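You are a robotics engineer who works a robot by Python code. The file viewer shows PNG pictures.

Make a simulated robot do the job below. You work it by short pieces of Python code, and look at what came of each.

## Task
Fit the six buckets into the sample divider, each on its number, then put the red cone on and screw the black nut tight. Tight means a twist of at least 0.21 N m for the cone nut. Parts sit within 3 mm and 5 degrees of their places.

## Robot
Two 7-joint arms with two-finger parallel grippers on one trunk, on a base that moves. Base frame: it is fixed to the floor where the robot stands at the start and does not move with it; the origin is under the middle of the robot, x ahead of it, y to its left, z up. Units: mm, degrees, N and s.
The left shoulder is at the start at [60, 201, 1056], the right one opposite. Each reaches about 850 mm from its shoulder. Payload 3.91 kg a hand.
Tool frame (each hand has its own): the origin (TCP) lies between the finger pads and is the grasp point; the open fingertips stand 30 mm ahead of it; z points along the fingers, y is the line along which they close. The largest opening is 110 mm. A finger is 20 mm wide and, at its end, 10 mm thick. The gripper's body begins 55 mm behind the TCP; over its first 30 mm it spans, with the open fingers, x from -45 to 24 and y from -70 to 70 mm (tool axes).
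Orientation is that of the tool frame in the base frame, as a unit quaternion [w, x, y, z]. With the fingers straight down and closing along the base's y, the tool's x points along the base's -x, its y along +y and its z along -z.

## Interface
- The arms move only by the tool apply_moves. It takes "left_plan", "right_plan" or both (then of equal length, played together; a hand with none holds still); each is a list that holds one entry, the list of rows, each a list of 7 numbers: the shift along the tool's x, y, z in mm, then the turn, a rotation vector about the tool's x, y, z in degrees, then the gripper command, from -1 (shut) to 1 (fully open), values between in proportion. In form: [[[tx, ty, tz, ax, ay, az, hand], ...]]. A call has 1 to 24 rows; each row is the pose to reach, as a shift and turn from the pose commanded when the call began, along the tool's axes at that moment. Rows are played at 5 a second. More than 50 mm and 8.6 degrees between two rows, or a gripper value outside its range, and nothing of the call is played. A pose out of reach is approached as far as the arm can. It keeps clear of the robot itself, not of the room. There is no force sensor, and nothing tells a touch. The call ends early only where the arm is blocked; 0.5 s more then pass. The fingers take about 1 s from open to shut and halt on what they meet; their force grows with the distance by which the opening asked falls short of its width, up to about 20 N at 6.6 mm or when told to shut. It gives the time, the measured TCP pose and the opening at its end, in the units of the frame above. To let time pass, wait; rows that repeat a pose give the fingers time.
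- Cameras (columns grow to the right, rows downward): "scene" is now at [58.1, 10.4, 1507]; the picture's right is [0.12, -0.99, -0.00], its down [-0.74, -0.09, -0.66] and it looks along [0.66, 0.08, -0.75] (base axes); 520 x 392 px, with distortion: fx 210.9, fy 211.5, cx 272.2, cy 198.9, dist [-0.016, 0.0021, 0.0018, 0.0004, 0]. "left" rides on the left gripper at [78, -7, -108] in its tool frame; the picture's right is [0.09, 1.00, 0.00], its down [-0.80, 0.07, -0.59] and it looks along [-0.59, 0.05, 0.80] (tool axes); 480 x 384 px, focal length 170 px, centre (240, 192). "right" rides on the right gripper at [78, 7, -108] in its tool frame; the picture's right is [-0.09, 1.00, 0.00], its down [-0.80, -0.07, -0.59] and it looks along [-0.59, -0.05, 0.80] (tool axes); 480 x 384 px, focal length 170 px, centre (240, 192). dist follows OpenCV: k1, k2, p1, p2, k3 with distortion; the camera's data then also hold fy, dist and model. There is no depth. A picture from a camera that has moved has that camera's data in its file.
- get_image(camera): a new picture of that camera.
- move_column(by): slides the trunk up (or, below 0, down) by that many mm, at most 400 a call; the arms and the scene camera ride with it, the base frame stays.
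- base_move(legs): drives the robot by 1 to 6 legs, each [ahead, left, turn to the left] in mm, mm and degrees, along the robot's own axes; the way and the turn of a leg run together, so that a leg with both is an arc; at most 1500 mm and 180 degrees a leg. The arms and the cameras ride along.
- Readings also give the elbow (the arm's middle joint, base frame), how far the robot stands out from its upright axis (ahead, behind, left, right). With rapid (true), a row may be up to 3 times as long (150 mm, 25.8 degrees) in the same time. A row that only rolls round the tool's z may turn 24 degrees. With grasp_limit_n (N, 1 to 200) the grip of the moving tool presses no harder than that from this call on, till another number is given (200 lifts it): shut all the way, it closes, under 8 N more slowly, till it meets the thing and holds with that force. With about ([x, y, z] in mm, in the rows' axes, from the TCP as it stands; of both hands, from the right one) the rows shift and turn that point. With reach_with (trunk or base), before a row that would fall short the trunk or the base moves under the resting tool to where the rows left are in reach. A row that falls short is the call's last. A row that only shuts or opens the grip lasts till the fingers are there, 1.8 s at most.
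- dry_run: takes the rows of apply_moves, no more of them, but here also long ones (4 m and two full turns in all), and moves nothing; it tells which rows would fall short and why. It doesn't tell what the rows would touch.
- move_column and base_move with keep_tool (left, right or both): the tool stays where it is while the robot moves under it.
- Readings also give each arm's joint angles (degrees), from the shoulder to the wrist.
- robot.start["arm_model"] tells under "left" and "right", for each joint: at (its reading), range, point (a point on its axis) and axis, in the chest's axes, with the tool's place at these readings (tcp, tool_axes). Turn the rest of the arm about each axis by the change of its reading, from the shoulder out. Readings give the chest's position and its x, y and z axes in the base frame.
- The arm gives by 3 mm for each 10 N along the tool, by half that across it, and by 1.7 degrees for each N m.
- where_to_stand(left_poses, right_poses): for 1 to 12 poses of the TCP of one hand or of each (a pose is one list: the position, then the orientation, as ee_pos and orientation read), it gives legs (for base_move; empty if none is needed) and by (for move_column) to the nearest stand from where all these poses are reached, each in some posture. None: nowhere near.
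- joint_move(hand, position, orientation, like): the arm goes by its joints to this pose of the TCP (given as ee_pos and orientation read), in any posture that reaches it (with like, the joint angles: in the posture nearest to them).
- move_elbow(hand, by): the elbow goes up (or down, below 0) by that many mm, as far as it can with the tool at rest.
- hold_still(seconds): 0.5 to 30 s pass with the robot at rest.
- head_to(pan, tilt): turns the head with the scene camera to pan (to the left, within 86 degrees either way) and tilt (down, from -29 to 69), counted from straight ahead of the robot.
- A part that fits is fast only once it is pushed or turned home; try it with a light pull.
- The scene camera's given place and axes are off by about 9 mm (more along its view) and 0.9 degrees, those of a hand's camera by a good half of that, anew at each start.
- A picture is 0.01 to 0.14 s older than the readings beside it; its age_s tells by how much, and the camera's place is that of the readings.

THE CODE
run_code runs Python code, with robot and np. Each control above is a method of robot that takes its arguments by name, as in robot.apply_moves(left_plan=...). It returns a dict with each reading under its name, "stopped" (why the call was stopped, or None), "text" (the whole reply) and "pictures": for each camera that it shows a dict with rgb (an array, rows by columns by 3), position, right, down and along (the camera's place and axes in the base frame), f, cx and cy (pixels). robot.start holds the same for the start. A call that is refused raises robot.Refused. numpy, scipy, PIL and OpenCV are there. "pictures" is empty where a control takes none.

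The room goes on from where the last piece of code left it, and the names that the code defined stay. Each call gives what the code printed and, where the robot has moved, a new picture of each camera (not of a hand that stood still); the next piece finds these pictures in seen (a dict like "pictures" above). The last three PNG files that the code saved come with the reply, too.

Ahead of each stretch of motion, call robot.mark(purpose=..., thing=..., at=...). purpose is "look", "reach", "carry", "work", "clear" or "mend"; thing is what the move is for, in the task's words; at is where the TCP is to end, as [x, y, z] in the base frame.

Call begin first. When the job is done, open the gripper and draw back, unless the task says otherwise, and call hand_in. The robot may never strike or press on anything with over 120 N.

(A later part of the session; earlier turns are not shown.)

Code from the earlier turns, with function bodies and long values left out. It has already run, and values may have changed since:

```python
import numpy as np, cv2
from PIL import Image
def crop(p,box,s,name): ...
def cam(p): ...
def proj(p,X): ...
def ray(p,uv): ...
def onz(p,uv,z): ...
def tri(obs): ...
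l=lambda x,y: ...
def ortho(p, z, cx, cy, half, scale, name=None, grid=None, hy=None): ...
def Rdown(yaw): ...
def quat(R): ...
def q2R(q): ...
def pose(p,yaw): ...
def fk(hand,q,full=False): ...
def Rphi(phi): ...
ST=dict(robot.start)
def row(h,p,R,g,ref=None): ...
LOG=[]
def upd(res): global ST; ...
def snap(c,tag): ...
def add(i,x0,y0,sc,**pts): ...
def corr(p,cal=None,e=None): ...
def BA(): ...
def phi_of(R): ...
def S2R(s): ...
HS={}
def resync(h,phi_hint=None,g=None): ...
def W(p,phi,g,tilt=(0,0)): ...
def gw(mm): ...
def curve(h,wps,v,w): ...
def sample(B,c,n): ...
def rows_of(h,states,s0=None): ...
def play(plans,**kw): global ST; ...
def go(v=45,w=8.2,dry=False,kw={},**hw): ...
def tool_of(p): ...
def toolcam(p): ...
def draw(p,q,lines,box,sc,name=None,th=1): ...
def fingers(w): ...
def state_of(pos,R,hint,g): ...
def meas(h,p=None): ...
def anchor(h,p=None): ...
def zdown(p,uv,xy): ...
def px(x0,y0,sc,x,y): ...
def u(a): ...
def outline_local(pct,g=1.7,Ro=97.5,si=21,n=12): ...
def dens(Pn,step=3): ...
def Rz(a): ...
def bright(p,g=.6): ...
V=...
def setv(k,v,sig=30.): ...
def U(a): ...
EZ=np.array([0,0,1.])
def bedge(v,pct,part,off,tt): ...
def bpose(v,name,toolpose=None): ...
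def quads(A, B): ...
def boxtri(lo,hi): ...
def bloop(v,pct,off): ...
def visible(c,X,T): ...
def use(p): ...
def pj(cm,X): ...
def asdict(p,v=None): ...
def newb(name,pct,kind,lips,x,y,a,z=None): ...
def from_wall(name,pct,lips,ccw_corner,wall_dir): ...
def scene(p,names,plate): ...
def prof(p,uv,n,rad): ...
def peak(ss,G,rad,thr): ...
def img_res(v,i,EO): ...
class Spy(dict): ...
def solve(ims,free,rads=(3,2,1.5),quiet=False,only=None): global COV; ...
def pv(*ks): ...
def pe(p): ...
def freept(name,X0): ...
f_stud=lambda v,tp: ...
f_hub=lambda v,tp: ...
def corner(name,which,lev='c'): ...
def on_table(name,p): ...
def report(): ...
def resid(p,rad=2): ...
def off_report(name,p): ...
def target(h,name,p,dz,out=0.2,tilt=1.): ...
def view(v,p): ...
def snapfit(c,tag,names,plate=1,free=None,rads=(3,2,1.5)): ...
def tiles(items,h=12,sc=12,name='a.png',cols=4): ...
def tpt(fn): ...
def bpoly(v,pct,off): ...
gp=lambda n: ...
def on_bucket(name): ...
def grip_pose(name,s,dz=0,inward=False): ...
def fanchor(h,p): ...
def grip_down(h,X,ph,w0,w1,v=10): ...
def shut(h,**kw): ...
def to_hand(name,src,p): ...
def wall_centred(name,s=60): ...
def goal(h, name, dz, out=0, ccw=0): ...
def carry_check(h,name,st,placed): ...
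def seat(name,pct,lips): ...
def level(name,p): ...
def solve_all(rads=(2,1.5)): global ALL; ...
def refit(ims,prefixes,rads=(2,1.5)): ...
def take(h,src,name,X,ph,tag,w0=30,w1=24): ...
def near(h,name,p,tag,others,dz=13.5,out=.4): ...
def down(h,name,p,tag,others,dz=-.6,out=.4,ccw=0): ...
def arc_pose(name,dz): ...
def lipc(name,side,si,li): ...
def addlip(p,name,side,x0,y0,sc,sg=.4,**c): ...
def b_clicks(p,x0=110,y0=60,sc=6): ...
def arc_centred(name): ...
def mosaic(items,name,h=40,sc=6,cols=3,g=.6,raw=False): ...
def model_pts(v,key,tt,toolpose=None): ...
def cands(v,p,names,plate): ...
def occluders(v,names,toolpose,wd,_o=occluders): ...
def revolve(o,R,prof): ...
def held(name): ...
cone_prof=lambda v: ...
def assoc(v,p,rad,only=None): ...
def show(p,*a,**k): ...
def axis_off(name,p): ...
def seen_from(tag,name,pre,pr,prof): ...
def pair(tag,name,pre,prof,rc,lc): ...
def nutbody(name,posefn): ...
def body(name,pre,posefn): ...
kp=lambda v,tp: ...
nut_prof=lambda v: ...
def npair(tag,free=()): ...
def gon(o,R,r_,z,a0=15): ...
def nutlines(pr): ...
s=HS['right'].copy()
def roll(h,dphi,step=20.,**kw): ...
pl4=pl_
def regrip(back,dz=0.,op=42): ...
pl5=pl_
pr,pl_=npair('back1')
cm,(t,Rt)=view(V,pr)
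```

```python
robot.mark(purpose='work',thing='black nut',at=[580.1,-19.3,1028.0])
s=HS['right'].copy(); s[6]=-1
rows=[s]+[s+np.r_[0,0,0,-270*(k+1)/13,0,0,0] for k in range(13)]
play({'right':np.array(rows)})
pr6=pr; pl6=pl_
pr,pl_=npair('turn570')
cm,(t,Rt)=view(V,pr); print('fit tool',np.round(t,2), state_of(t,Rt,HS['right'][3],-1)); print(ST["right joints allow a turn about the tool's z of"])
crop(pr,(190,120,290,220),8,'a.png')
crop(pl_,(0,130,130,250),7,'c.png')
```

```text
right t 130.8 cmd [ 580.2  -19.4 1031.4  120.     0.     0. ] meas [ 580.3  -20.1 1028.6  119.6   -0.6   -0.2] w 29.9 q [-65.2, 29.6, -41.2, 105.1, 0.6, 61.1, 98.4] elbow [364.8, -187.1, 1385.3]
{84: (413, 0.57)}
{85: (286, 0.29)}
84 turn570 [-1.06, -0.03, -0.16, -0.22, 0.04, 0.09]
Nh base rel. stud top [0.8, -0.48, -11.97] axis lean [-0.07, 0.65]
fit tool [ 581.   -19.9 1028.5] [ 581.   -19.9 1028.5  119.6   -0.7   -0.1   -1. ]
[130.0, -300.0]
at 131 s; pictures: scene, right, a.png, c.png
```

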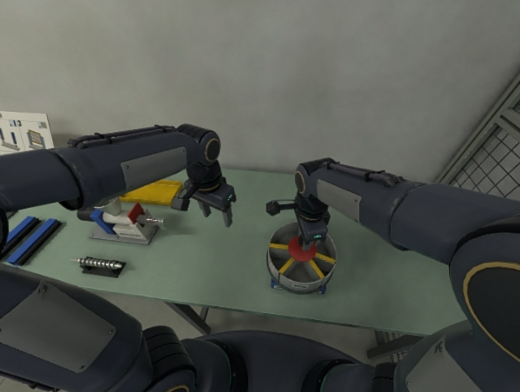

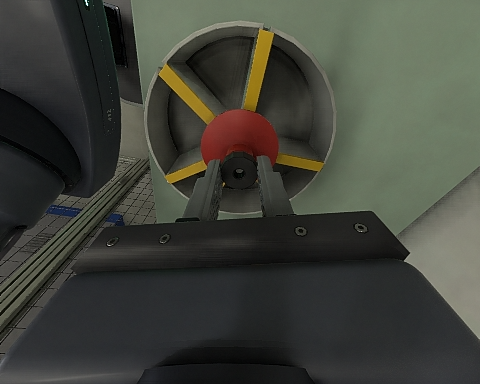

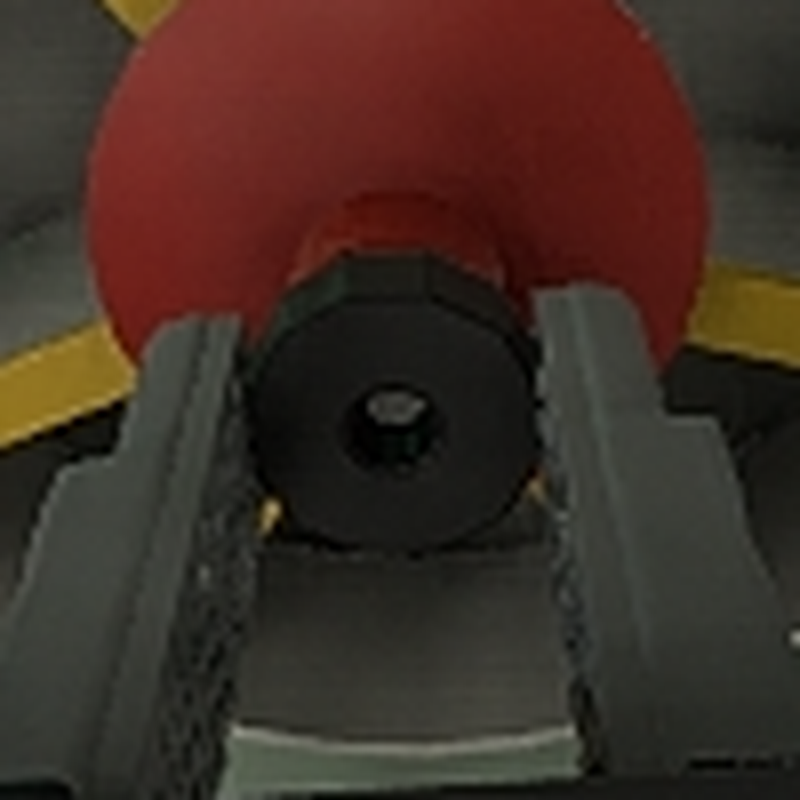

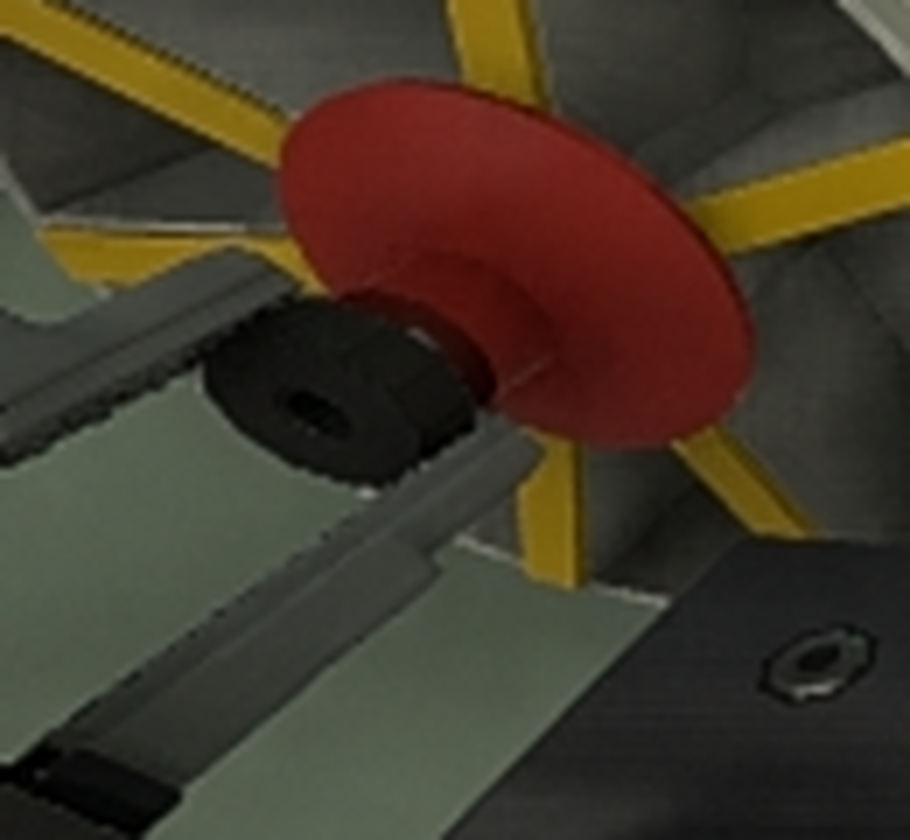

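```python
from scipy.ndimage import map_coordinates
def nut_top_z(p,angs=range(-25,26,5),verbose=False):
    cm,tp=view(V,p); C=np.array([V['cx'],V['cy'],0.])
    q=asdict(p); cpos=np.array(q['position']); az=np.degrees(np.arctan2(*(C-cpos)[[1,0]]))
    g=p['rgb'][...,1].astype(float); out=[]
    for a in angs:
        zz=np.arange(995,1025,0.05); P=C+15.7*u(az+a)+zz[:,None]*EZ
        uv=proj(q,P); val=map_coordinates(g,[uv[:,1],uv[:,0]],order=1)
        lo=np.median(val[zz<1003]); hi=np.median(val[zz>1019]); 
        if hi-lo<40: continue
        k=np.where(val>(lo+hi)/2)[0][0]; out.append(zz[k])
    return np.round(np.median(out),2),np.round(out,1).tolist()
for nm,p in [('90',pl4),('300',pl5),('570',pl_)]:
    print(nm,p['i'],nut_top_z(p))
Image.fromarray(np.clip((np.array(Image.fromarray(pl_['rgb']).crop((20,155,90,210)).resize((70*13,55*13),Image.BICUBIC))/255.)**0.55*330,0,255).astype(np.uint8)).save('a.png')
Image.fromarray(np.clip((np.array(Image.fromarray(pl4['rgb']).crop((20,155,90,210)).resize((70*13,55*13),Image.BICUBIC))/255.)**0.55*330,0,255).astype(np.uint8)).save('b.png')
```

```text
90 79 (np.float64(1013.75), [1013.5, 1013.7, 1013.8, 1013.9, 1013.7, 1013.5, 1013.6, 1013.8, 1013.7, 1013.7, 1013.8])
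300 81 (np.float64(1012.9), [1012.8, 1012.9, 1013.1, 1013.1, 1012.9, 1012.9, 1012.8, 1012.8, 1013.0, 1013.3, 1012.7])
570 85 (np.float64(1012.0), [1012.0, 1012.0, 1012.1, 1012.0, 1011.8, 1011.8, 1011.8, 1011.9, 1012.1, 1012.1, 1011.8])
at 131 s; pictures: a.png, b.png
```

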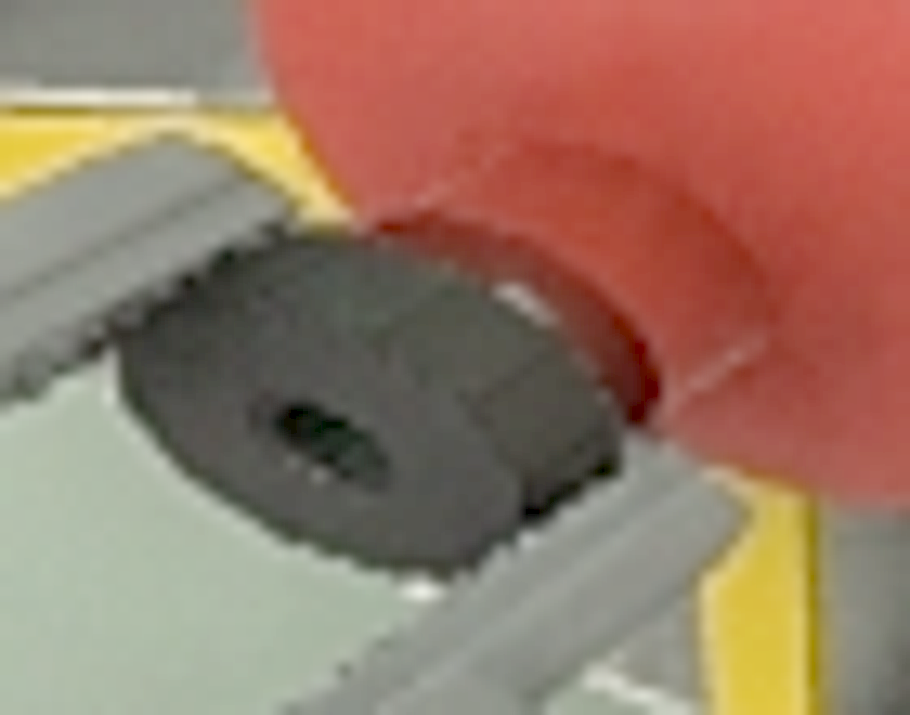

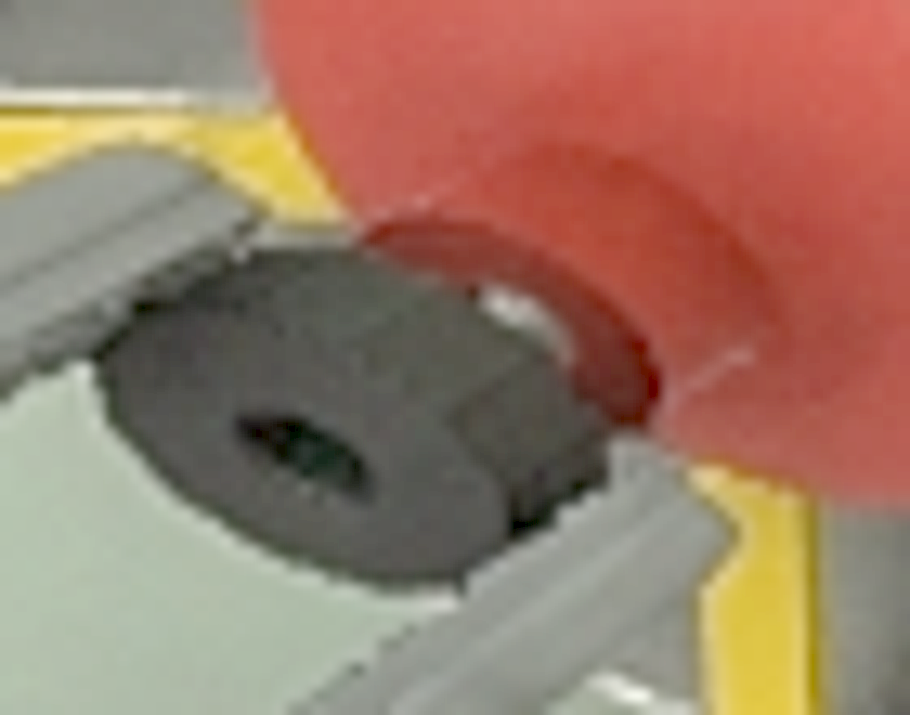

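```python
TURN=570
def stroke(ang,step=21.):
    global TURN
    s=HS['right'].copy(); rows=[]
    if s[6]>-1: s[6]=-1; rows.append(s)
    n=int(np.ceil(ang/step-1e-9)); rows+=[s+np.r_[0,0,0,-ang*(k+1)/n,0,0,0] for k in range(n)]
    r=play({'right':np.array(rows)}); TURN+=ang; return r
def look(tag):
    global pr,pl_
    pr,pl_=npair(tag)
    cm,(t,Rt)=view(V,pr); print('TURN',TURN,'fit tool',np.round(state_of(t,Rt,HS['right'][3],-1),2).tolist(),'phi lag',round(state_of(t,Rt,HS['right'][3],-1)[3]-HS['right'][3],2))
    try: print('nut top',nut_top_z(pl_))
    except Exception as e: print('no top',e)
    crop(pr,(190,120,290,220),8,'a.png')
    Image.fromarray(np.clip((np.array(Image.fromarray(pl_['rgb']).crop((0,130,130,250)).resize((130*7,120*7),Image.BICUBIC))/255.)**0.6*310,0,255).astype(np.uint8)).save('c.png')
robot.mark(purpose='work',thing='black nut',at=[580.1,-19.3,1028.3])
r=stroke(60,20)
if not r['stopped'] and ST['right_width']<31.6:
    robot.mark(purpose='reach',thing='black nut',at=[580.1,-19.3,1029.2])
    r=regrip(330)
    if not r['stopped']:
        robot.mark(purpose='work',thing='black nut',at=[580.1,-19.3,1028.3])
        r=stroke(270)
look('s3')
```

```text
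right t 132.0 cmd [ 580.2  -19.4 1031.4   60.     0.     0. ] meas [ 579.4  -21.5 1029.    59.6   -0.5   -0. ] w 29.9 q [-74.8, 35.3, -56.0, 105.3, 11.1, 61.9, 148.8] elbow [330.6, -151.6, 1382.5]
right t 135.9 cmd [ 580.2  -19.4 1031.4  390.     0.     0. ] meas [ 579.4  -18.6 1029.   390.1   -0.3   -0.3] w 41.6 q [-21.0, 24.6, 16.3, 105.4, -25.5, 65.5, -147.9] elbow [442.4, -268.7, 1364.9]
right t 139.3 cmd [ 580.2  -19.4 1031.4  120.     0.     0. ] meas [ 581.1  -19.1 1027.7  119.7   -0.7   -0.5] w 30.0 q [-64.8, 29.4, -40.4, 105.2, -0.1, 61.0, 99.0] elbow [364.7, -186.2, 1385.6]
{86: (413, 0.51)}
{87: (289, 0.31)}
86 s3 [-0.88, -0.01, 0.27, -0.17, 0.03, -0.06]
Nh base rel. stud top [0.54, -0.15, -12.46] axis lean [-0.33, 0.71]
TURN 900 fit tool [580.57, -19.52, 1027.99, 119.78, -0.79, -0.4, -1.0] phi lag -0.22
nut top (np.float64(1010.85), [1010.8, 1010.8, 1010.8, 1010.9, 1010.9, 1010.8, 1010.4, 1010.6, 1010.9, 1011.1, 1010.7])
at 139 s; pictures: scene, a.png, c.png
```

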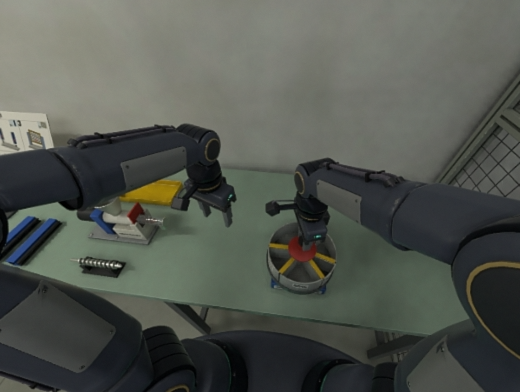

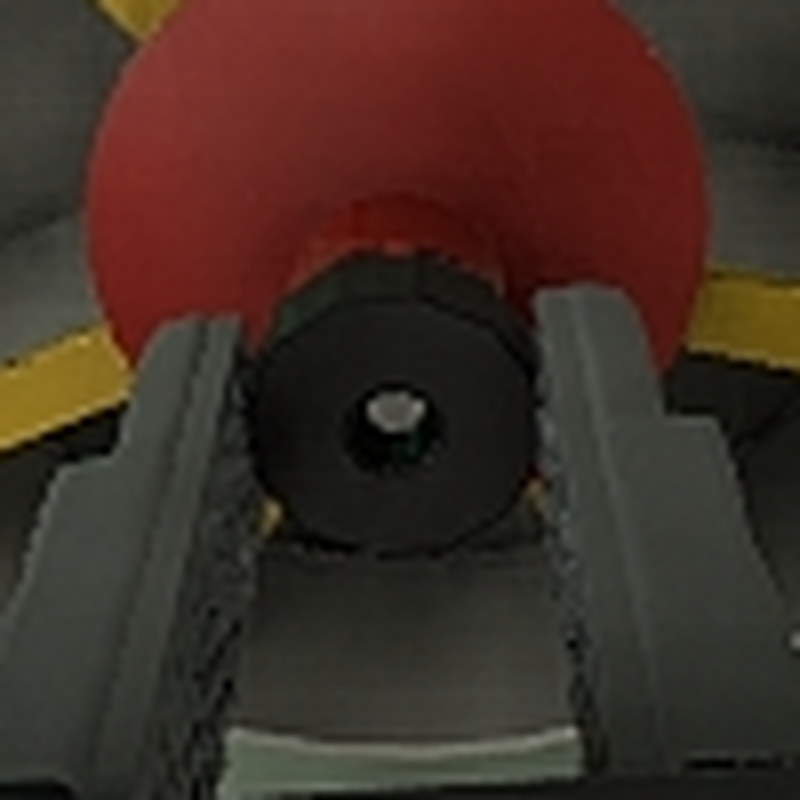

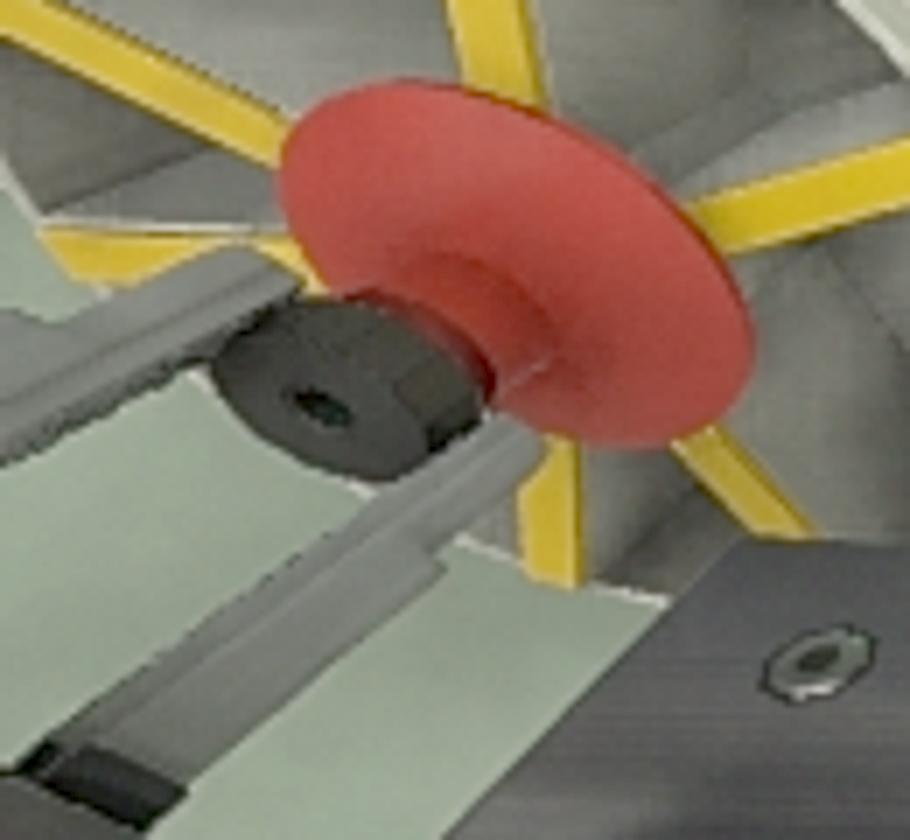

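```python
robot.mark(purpose='work',thing='black nut',at=[580.1,-19.3,1027.8])
prA=pr
r=stroke(60,15)
look('s3b')
```

```text
right t 140.6 cmd [ 580.2  -19.4 1031.4   60.     0.     0. ] meas [ 580.6  -19.1 1027.6   59.8   -0.5   -0.1] w 30.0 q [-74.9, 35.4, -56.0, 105.3, 11.1, 61.8, 148.7] elbow [335.6, -146.2, 1383.4]
{88: (453, 0.65)}
{89: (275, 0.31)}
88 s3b [-0.8, 0.87, -1.21, -0.07, 0.15, 0.13]
Nh base rel. stud top [0.51, -0.21, -12.59] axis lean [-0.1, 0.53]
TURN 960 fit tool [580.21, -19.55, 1027.86, 60.01, -0.63, -0.07, -1.0] phi lag 0.01
nut top (np.float64(1010.8), [1010.8, 1010.7, 1010.8])
at 141 s; pictures: scene, right, a.png, c.png
```

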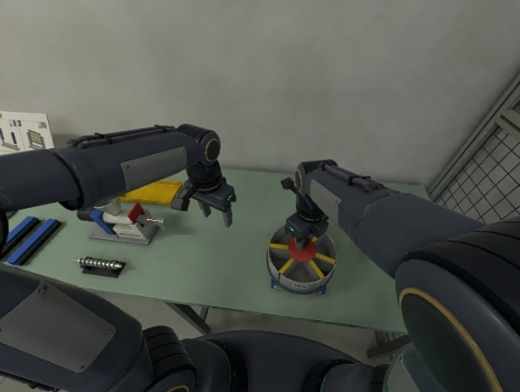

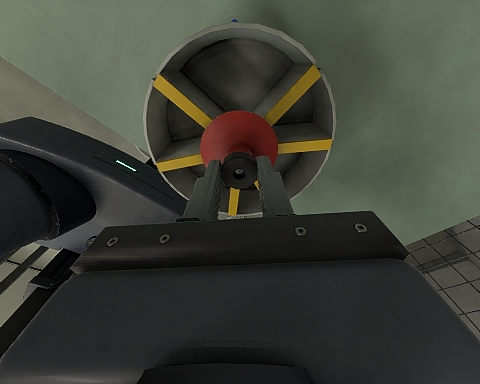

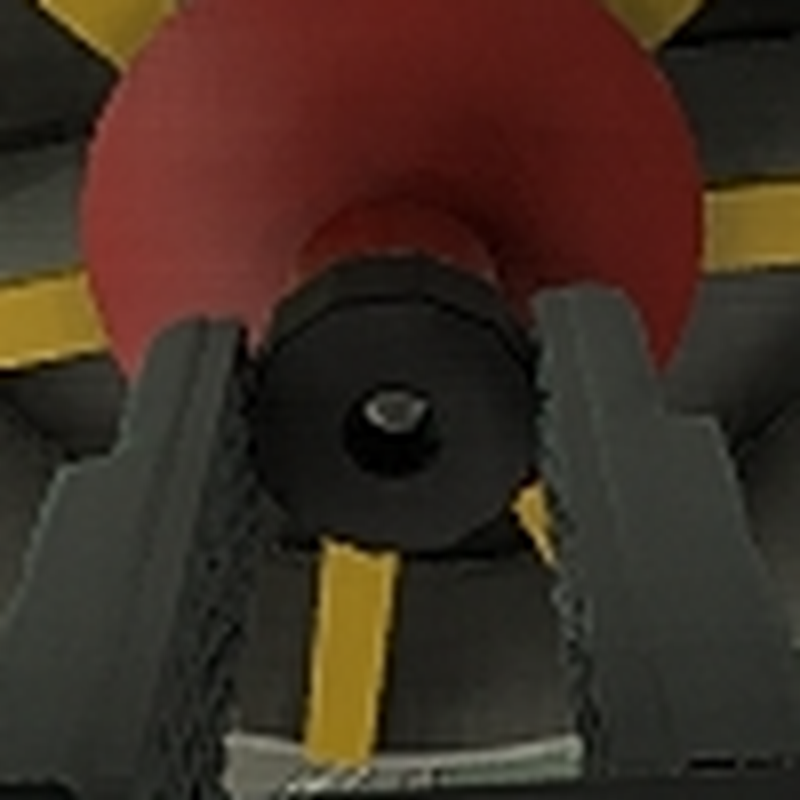

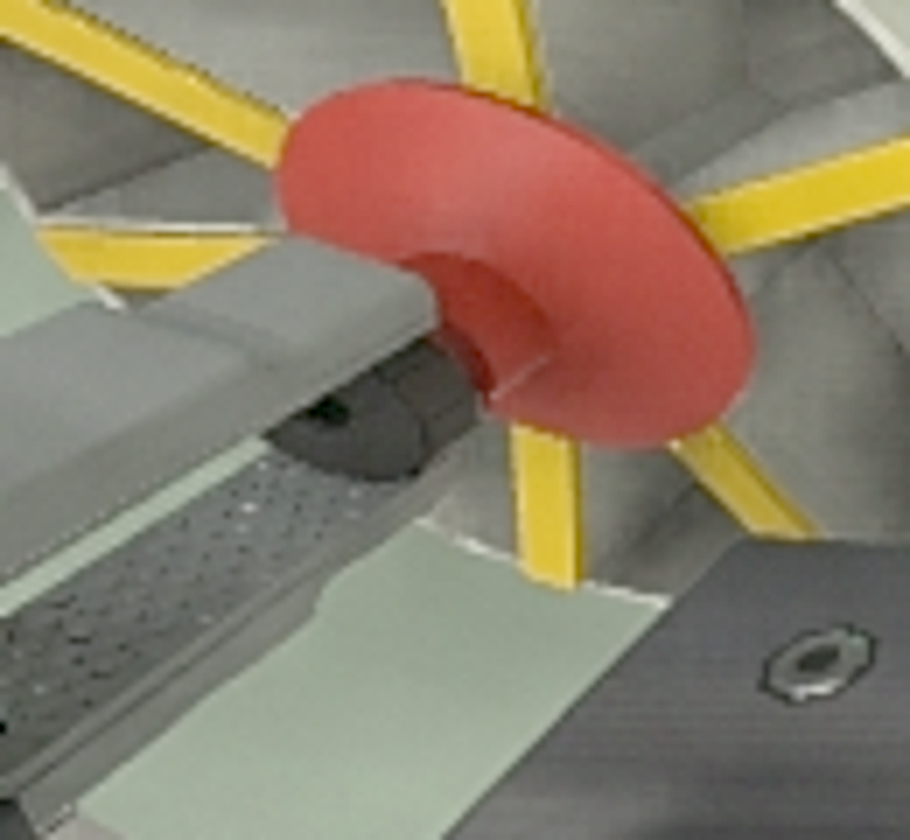

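```python
robot.mark(purpose='reach',thing='black nut',at=[580.1,-19.3,1029.2])
r=regrip(330)
pb=snap('right','back3'); crop(pb,(190,120,290,220),8,'b.png')
if not r['stopped']:
    robot.mark(purpose='work',thing='black nut',at=[580.1,-19.3,1028.8])
    r=stroke(90,15)
look('s4a')
```

```text
right t 144.5 cmd [ 580.2  -19.4 1031.4  390.     0.     0. ] meas [ 578.9  -20.2 1030.6  390.5   -0.3   -0.3] w 41.7 q [-21.4, 24.6, 16.0, 105.3, -25.4, 65.7, -148.1] elbow [443.0, -269.8, 1363.3]
right t 146.9 cmd [ 580.2  -19.4 1031.4  300.     0.     0. ] meas [ 579.8  -18.  1029.9  299.8   -0.2   -0.3] w 30.6 q [-35.2, 23.9, -1.6, 105.3, -18.4, 63.2, -64.0] elbow [417.0, -247.9, 1374.4]
{91: (462, 0.6)}
{92: (284, 0.31)}
91 s4a [-0.68, 0.11, -0.82, 0.22, 0.12, 0.07]
Nh base rel. stud top [0.14, 0.14, -10.92] axis lean [-0.28, -0.01]
TURN 1050 fit tool [579.99, -18.7, 1029.53, 299.91, 0.09, -0.2, -1.0] phi lag -0.09
nut top (np.float64(1010.3), [1010.3, 1010.3, 1010.3, 1010.3, 1010.2, 1010.2, 1010.2, 1010.2, 1010.3, 1010.2, 1010.5])
at 147 s; pictures: scene, right, b.png, a.png, c.png
```

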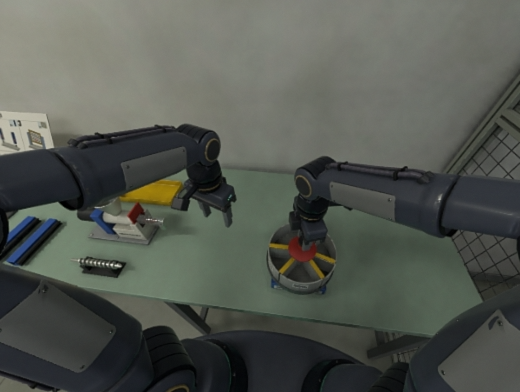

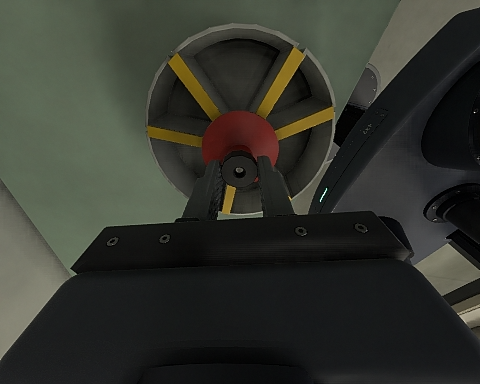

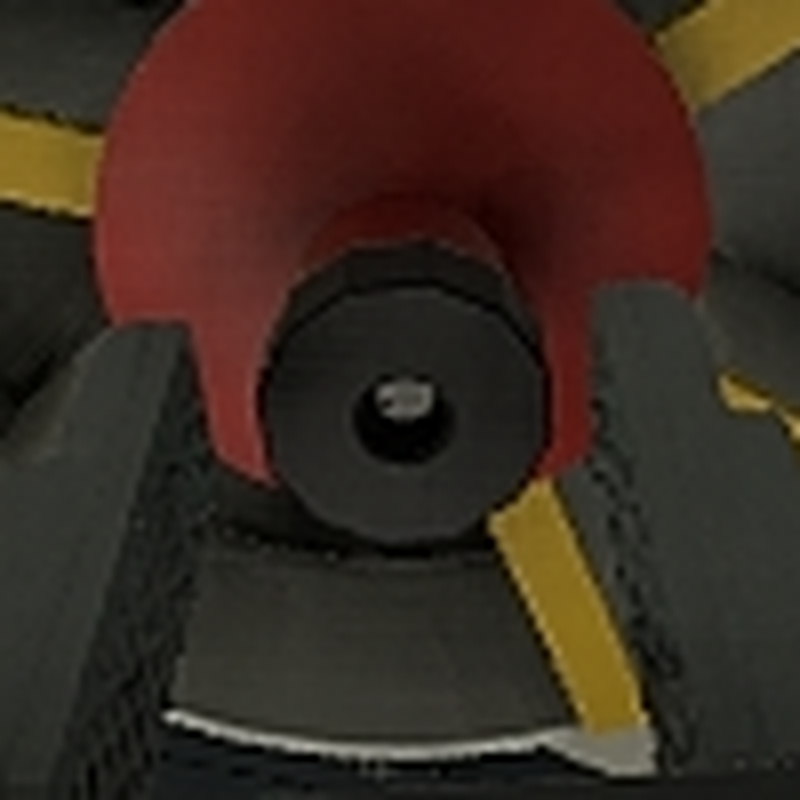

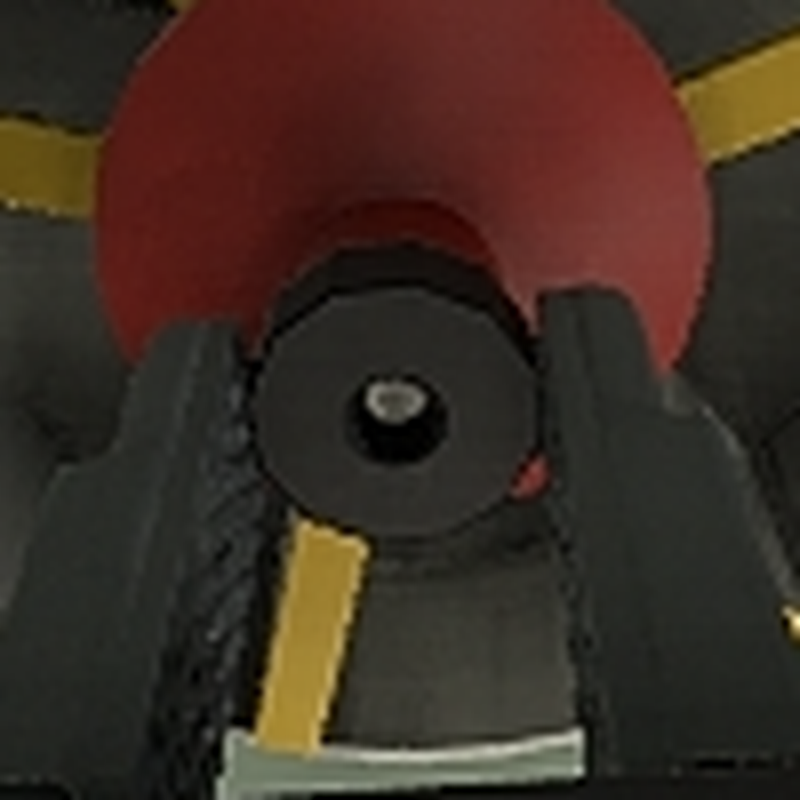

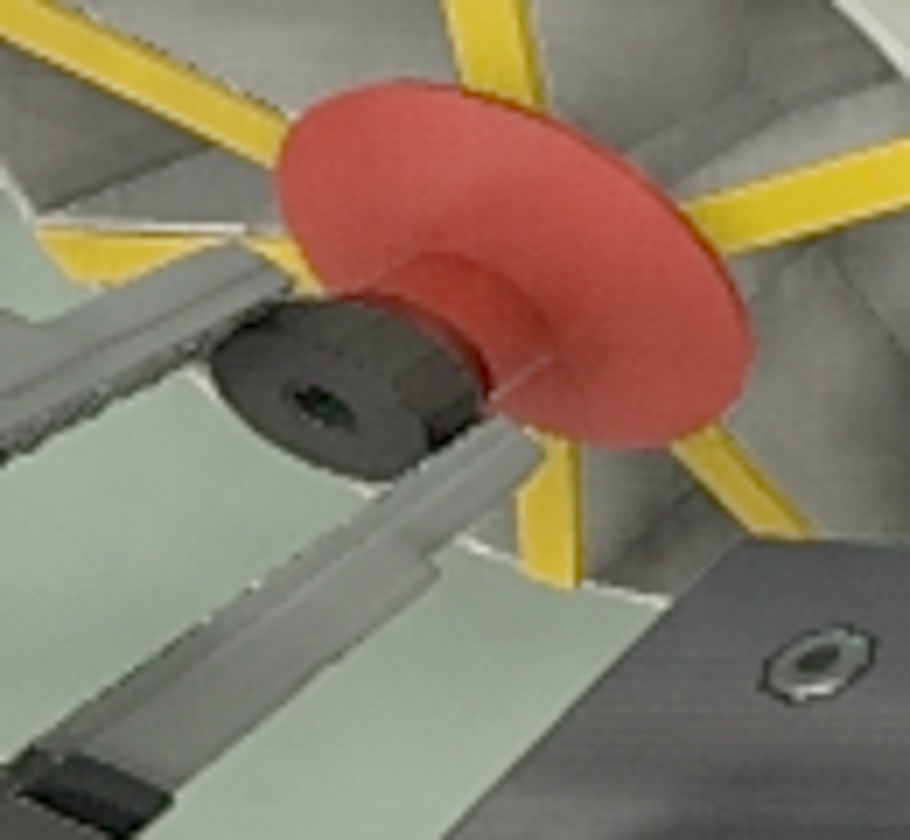

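```python
robot.mark(purpose='work',thing='black nut',at=[580.1,-19.3,1029.2])
prB=pr
r=stroke(60,15)
look('s4b')
```

```text
right t 148.1 cmd [ 580.2  -19.4 1031.4  240.     0.     0. ] meas [ 581.3  -18.4 1029.4  239.9   -0.2   -0.6] w 30.6 q [-43.7, 24.3, -12.3, 105.3, -14.1, 62.1, -8.0] elbow [403.4, -234.9, 1380.0]
{93: (426, 0.6)}
{94: (275, 0.26)}
93 s4b [-1.38, -0.9, 0.67, 0.28, 0.07, -0.0]
Nh base rel. stud top [0.61, 0.42, -11.1] axis lean [-0.46, 0.06]
TURN 1110 fit tool [580.83, -18.53, 1029.35, 239.83, 0.05, -0.49, -1.0] phi lag -0.17
nut top (np.float64(1010.25), [1010.2, 1010.2, 1010.1])
at 148 s; pictures: scene, right, a.png, c.png
```

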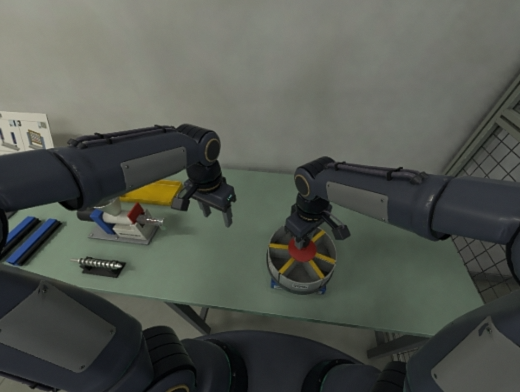

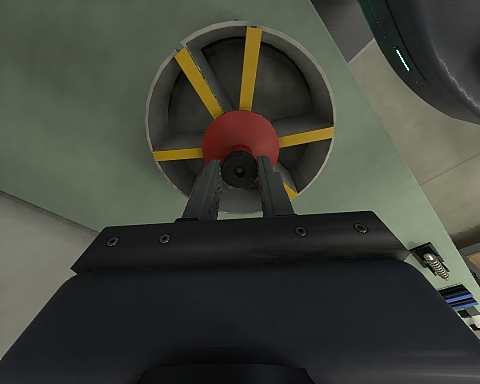

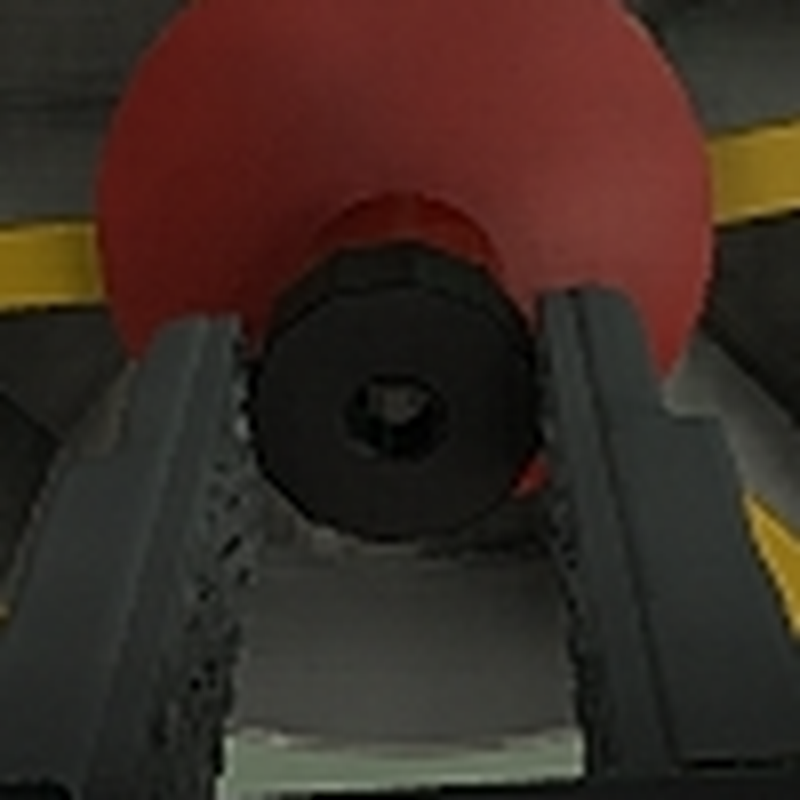

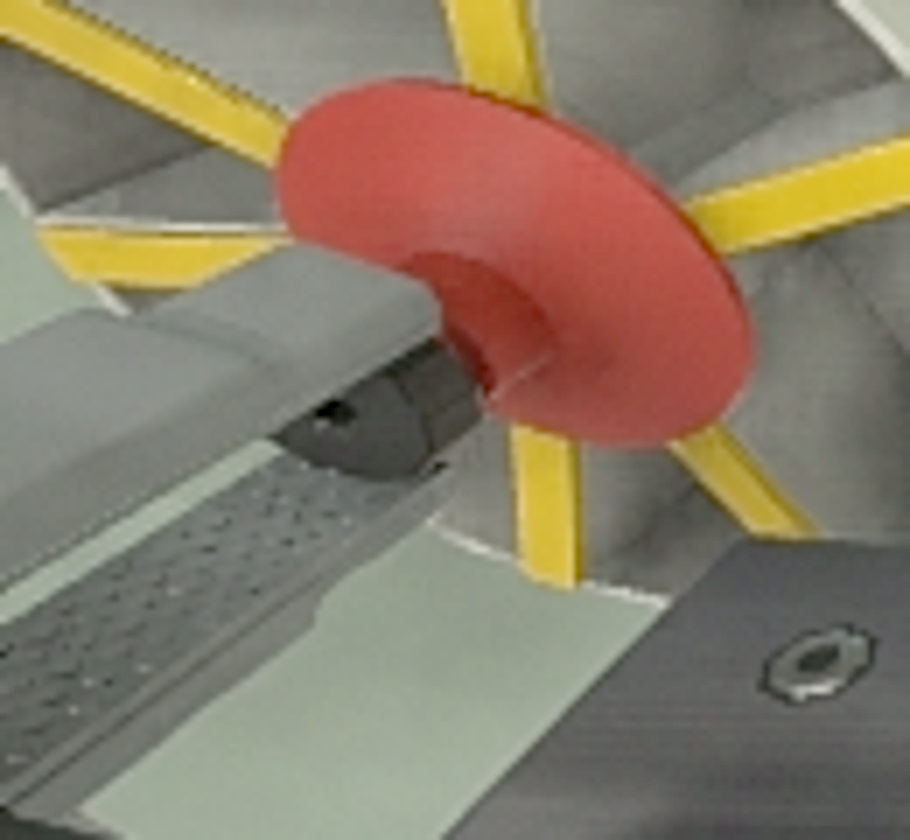

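```python
robot.mark(purpose='work',thing='black nut',at=[580.1,-19.3,1029.0])
prC=pr
r=stroke(75,15)
look('s4c')
```

```text
right t 149.4 cmd [ 580.2  -19.4 1031.4  165.     0.     0. ] meas [ 580.   -19.5 1029.   164.8   -0.2   -0.4] w 29.8 q [-56.2, 26.3, -28.6, 105.4, -6.5, 60.9, 60.0] elbow [380.9, -210.8, 1383.8]
{95: (459, 0.48)}
{96: (290, 0.29)}
95 s4c [-1.0, 0.79, -0.3, -0.11, -0.03, -0.09]
Nh base rel. stud top [-0.1, 0.36, -11.55] axis lean [-0.41, 0.27]
TURN 1185 fit tool [580.2, -19.08, 1028.9, 164.81, -0.27, -0.52, -1.0] phi lag -0.19
nut top (np.float64(1009.85), [1009.8, 1009.8, 1009.8, 1010.1])
at 149 s; pictures: scene, right, a.png, c.png
```

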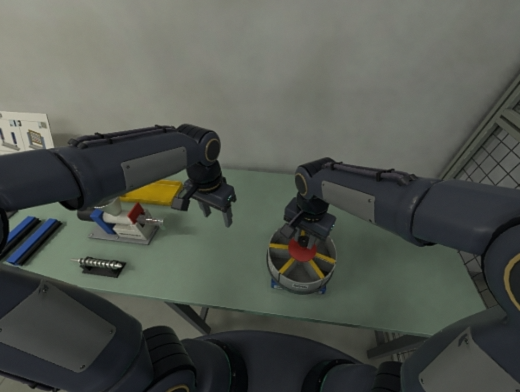

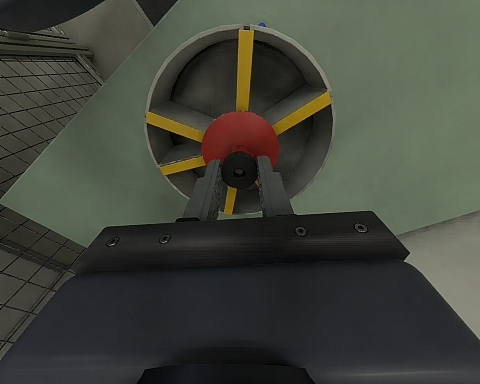

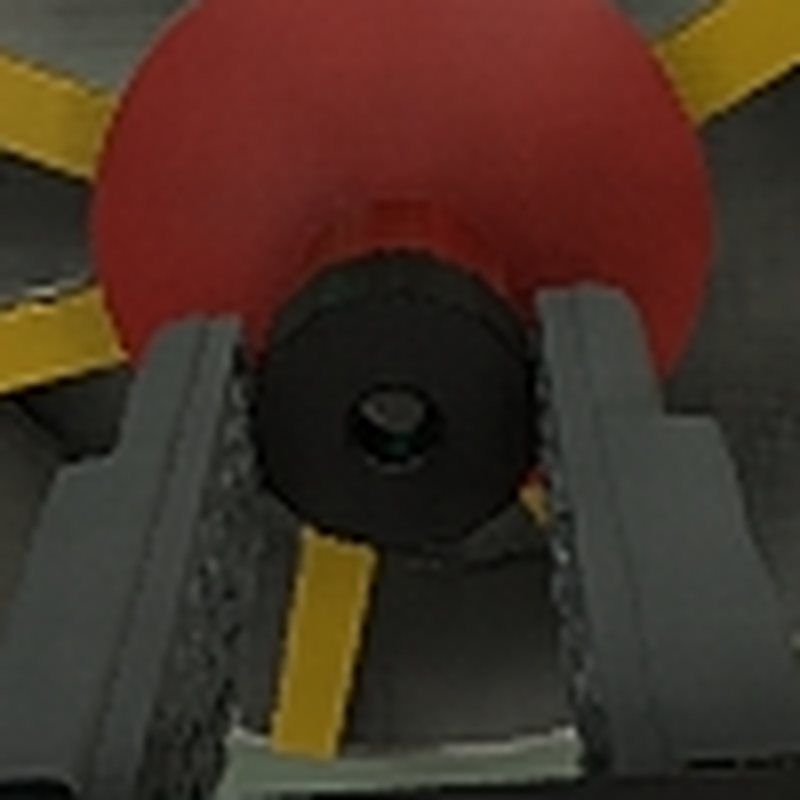

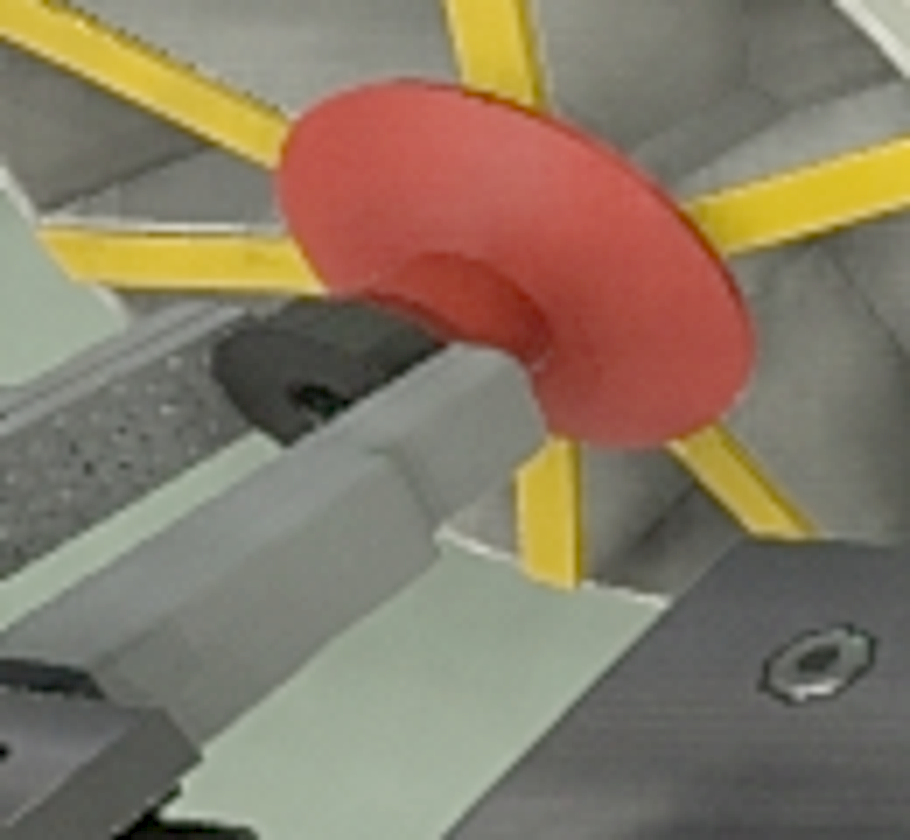

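```python
robot.mark(purpose='work',thing='black nut',at=[580.1,-19.3,1028.6])
prD=pr
r=stroke(105,15)
look('s4d')
```

```text
right t 151.2 cmd [ 580.2  -19.4 1031.4   60.     0.     0. ] meas [ 580.4  -19.3 1028.7   59.9   -0.2   -0.3] w 29.8 q [-74.1, 34.7, -54.7, 105.2, 10.2, 61.7, 149.5] elbow [338.1, -156.0, 1382.1]
{97: (417, 0.56)}
{98: (276, 0.3)}
97 s4d [-1.69, -0.38, -0.39, -0.08, 0.04, 0.11]
Nh base rel. stud top [1.07, 0.66, -11.68] axis lean [-0.12, 0.2]
TURN 1290 fit tool [580.76, -18.87, 1028.77, 60.0, -0.3, -0.08, -1.0] phi lag 0.0
nut top (np.float64(1009.77), [1009.6, 1009.9])
at 151 s; pictures: scene, right, a.png, c.png
```

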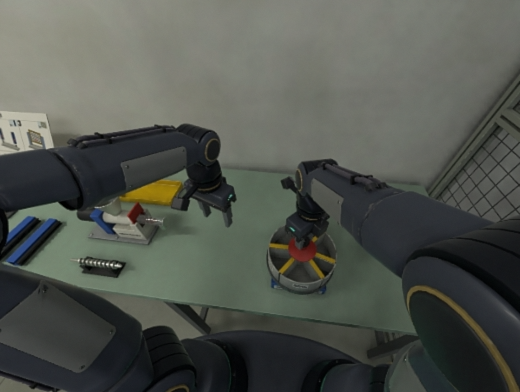

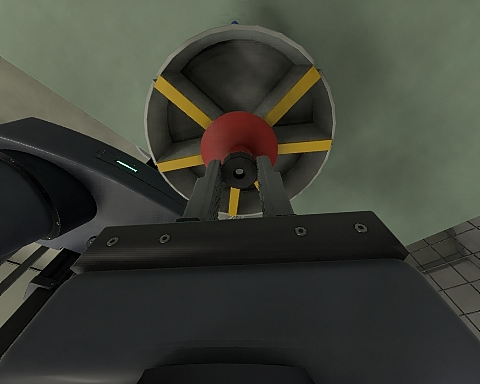

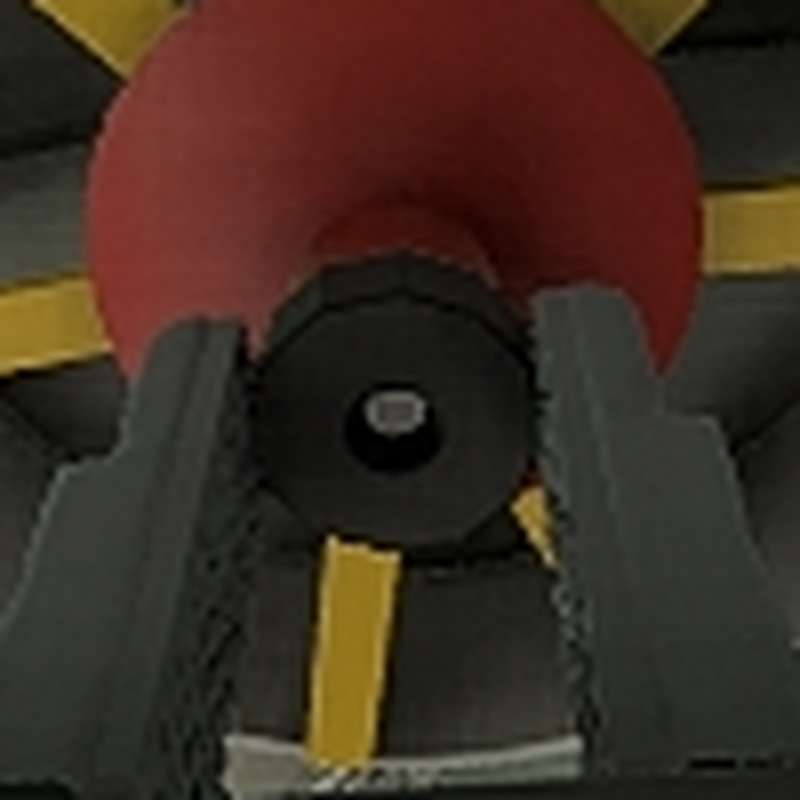

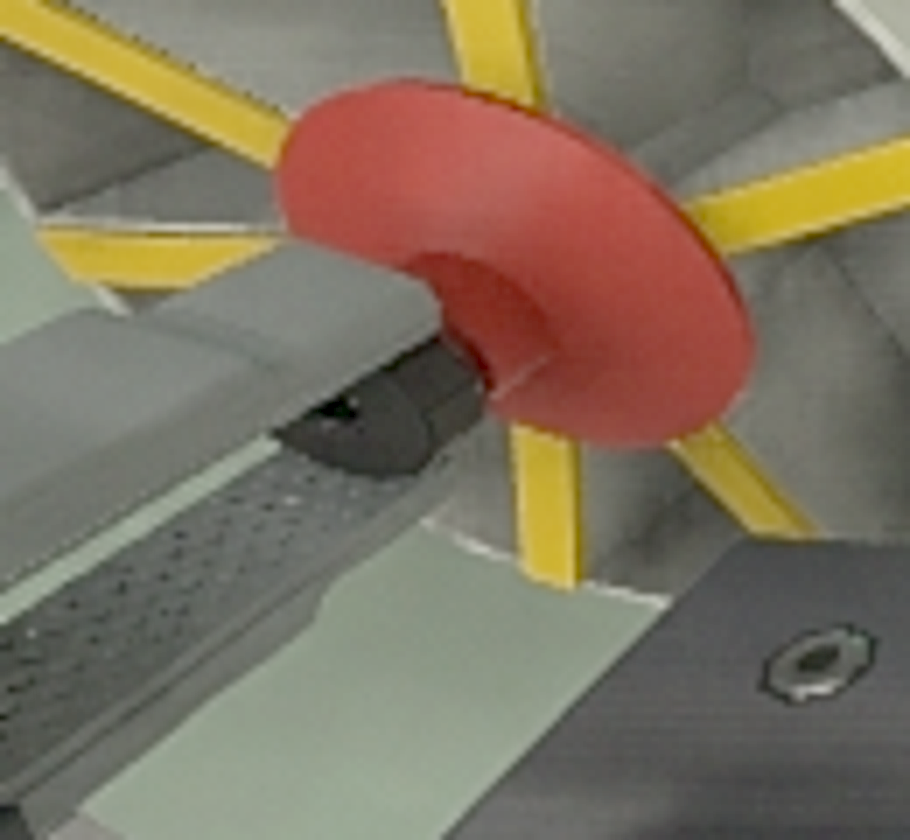

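```python
tiles=[]
for i,p in enumerate(LOG):
    try:
        q=asdict(p) if 'i' in p else p
    except Exception: q=p
    try:
        uv=proj(q,np.array([[V['nx'],V['ny'],V['ztab']+9]]))[0]
    except Exception as e: continue
    d=np.array([V['nx'],V['ny'],V['ztab']+9])-np.array(q['position']); dist=np.linalg.norm(d)
    H,Wd=p['rgb'].shape[:2]
    if d@np.array(q['along'])>0 and 10<uv[0]<Wd-10 and 10<uv[1]<H-10 and i<66 and dist<420:
        print(i,p.get('cam'),p.get('tag'),np.round(uv),round(dist),'elev',round(np.degrees(np.arcsin(-d[2]/dist))))
        h=int(max(14,170*32/(d@np.array(q['along'])))); 
        im=Image.fromarray(p['rgb']).crop((int(uv[0])-h,int(uv[1])-h,int(uv[0])+h,int(uv[1])+h)).resize((240,240),Image.BICUBIC)
        a=np.clip((np.array(im)/255.)**0.6*310,0,255).astype(np.uint8); cv2.putText(a,str(i),(5,20),0,0.7,(255,255,0),2); tiles.append(a)
while len(tiles)%5: tiles.append(np.zeros((240,240,3),np.uint8))
Image.fromarray(np.vstack([np.hstack(tiles[k:k+5]) for k in range(0,len(tiles),5)])).save('a.png')
```

```text
7 right toF [116.  26.] 409 elev 61
15 left hovA [136.  51.] 272 elev 64
17 left nearA [130.  26.] 240 elev 64
18 left downA [121.  23.] 229 elev 62
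24 right hovF [222.  40.] 248 elev 83
25 right nearF [220.  11.] 228 elev 78
30 right hovE [135. 148.] 303 elev 52
31 right nearE [131. 164.] 295 elev 48
32 right downE [124. 168.] 284 elev 46
56 right hovCone [132. 122.] 367 elev 56
58 right startCone [128. 123.] 354 elev 55
60 right downCone [116. 130.] 327 elev 52
62 right overNut [239. 148.] 197 elev 68
64 right atNut [240. 170.] 152 elev 61
65 right gripNut [239. 169.] 151 elev 61
at 151 s; pictures: a.png
```

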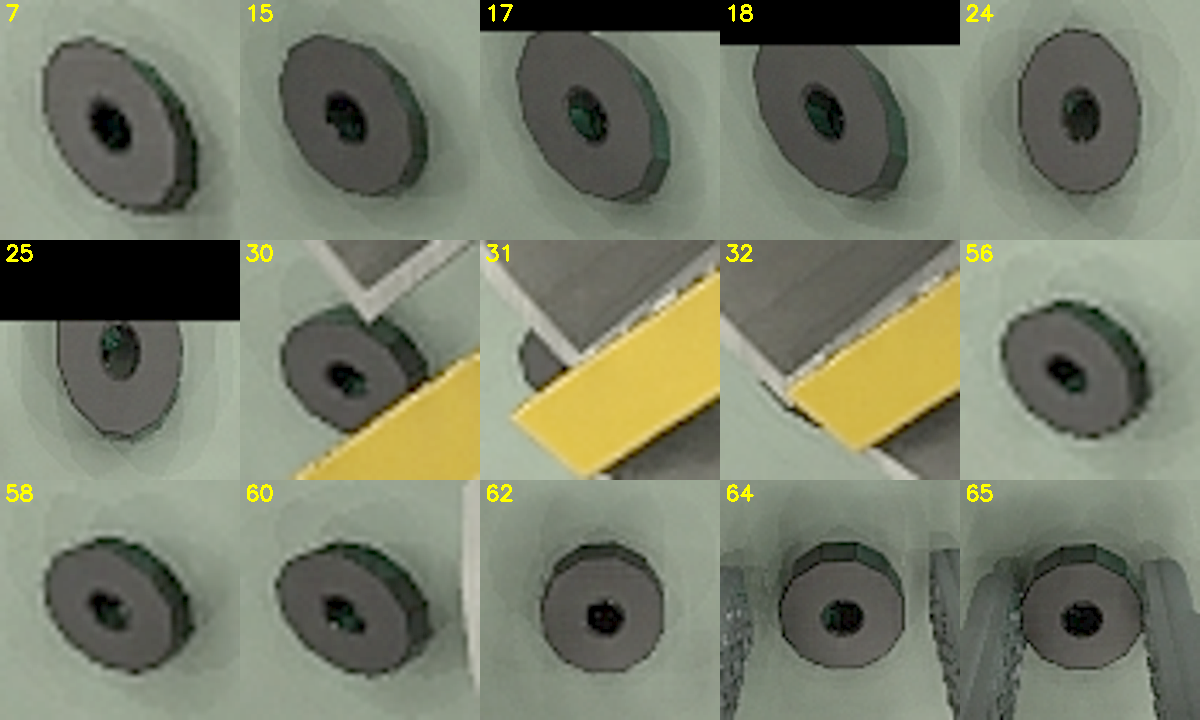

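```python
robot.mark(purpose='reach',thing='black nut',at=[580.1,-19.3,1027.3])
r=regrip(330,dz=-2.0)
if not r['stopped']:
    robot.mark(purpose='work',thing='black nut',at=[580.1,-19.3,1027.0])
    r=stroke(105,17.5)
look('s5a')
```

```text
right t 155.3 cmd [ 580.2  -19.4 1029.4  390.     0.     0. ] meas [ 578.   -19.9 1026.6  390.1   -0.2   -0.2] w 41.7 q [-20.0, 24.8, 17.3, 105.6, -25.9, 65.5, -147.5] elbow [444.5, -269.4, 1364.8]
right t 157.5 cmd [ 580.2  -19.4 1029.4  285.     0.     0. ] meas [ 580.3  -18.6 1028.   284.8   -0.3   -0. ] w 30.7 q [-36.1, 24.3, -2.9, 105.2, -17.7, 63.0, -49.6] elbow [418.6, -247.4, 1376.7]
{99: (463, 0.69)}
{100: (285, 0.28)}
99 s5a [-0.9, -1.5, -0.29, 0.19, 0.13, 0.05]
Nh base rel. stud top [0.08, 0.81, -13.36] axis lean [0.03, 0.22]
TURN 1395 fit tool [580.26, -17.88, 1027.09, 284.83, -0.12, 0.08, -1.0] phi lag -0.17
nut top (np.float64(1009.15), [1009.2, 1009.2, 1009.6, 1009.4, 1009.3, 996.0, 1009.1, 1009.1, 1009.0, 1009.1, 1008.9])
at 158 s; pictures: scene, right, a.png, c.png
```

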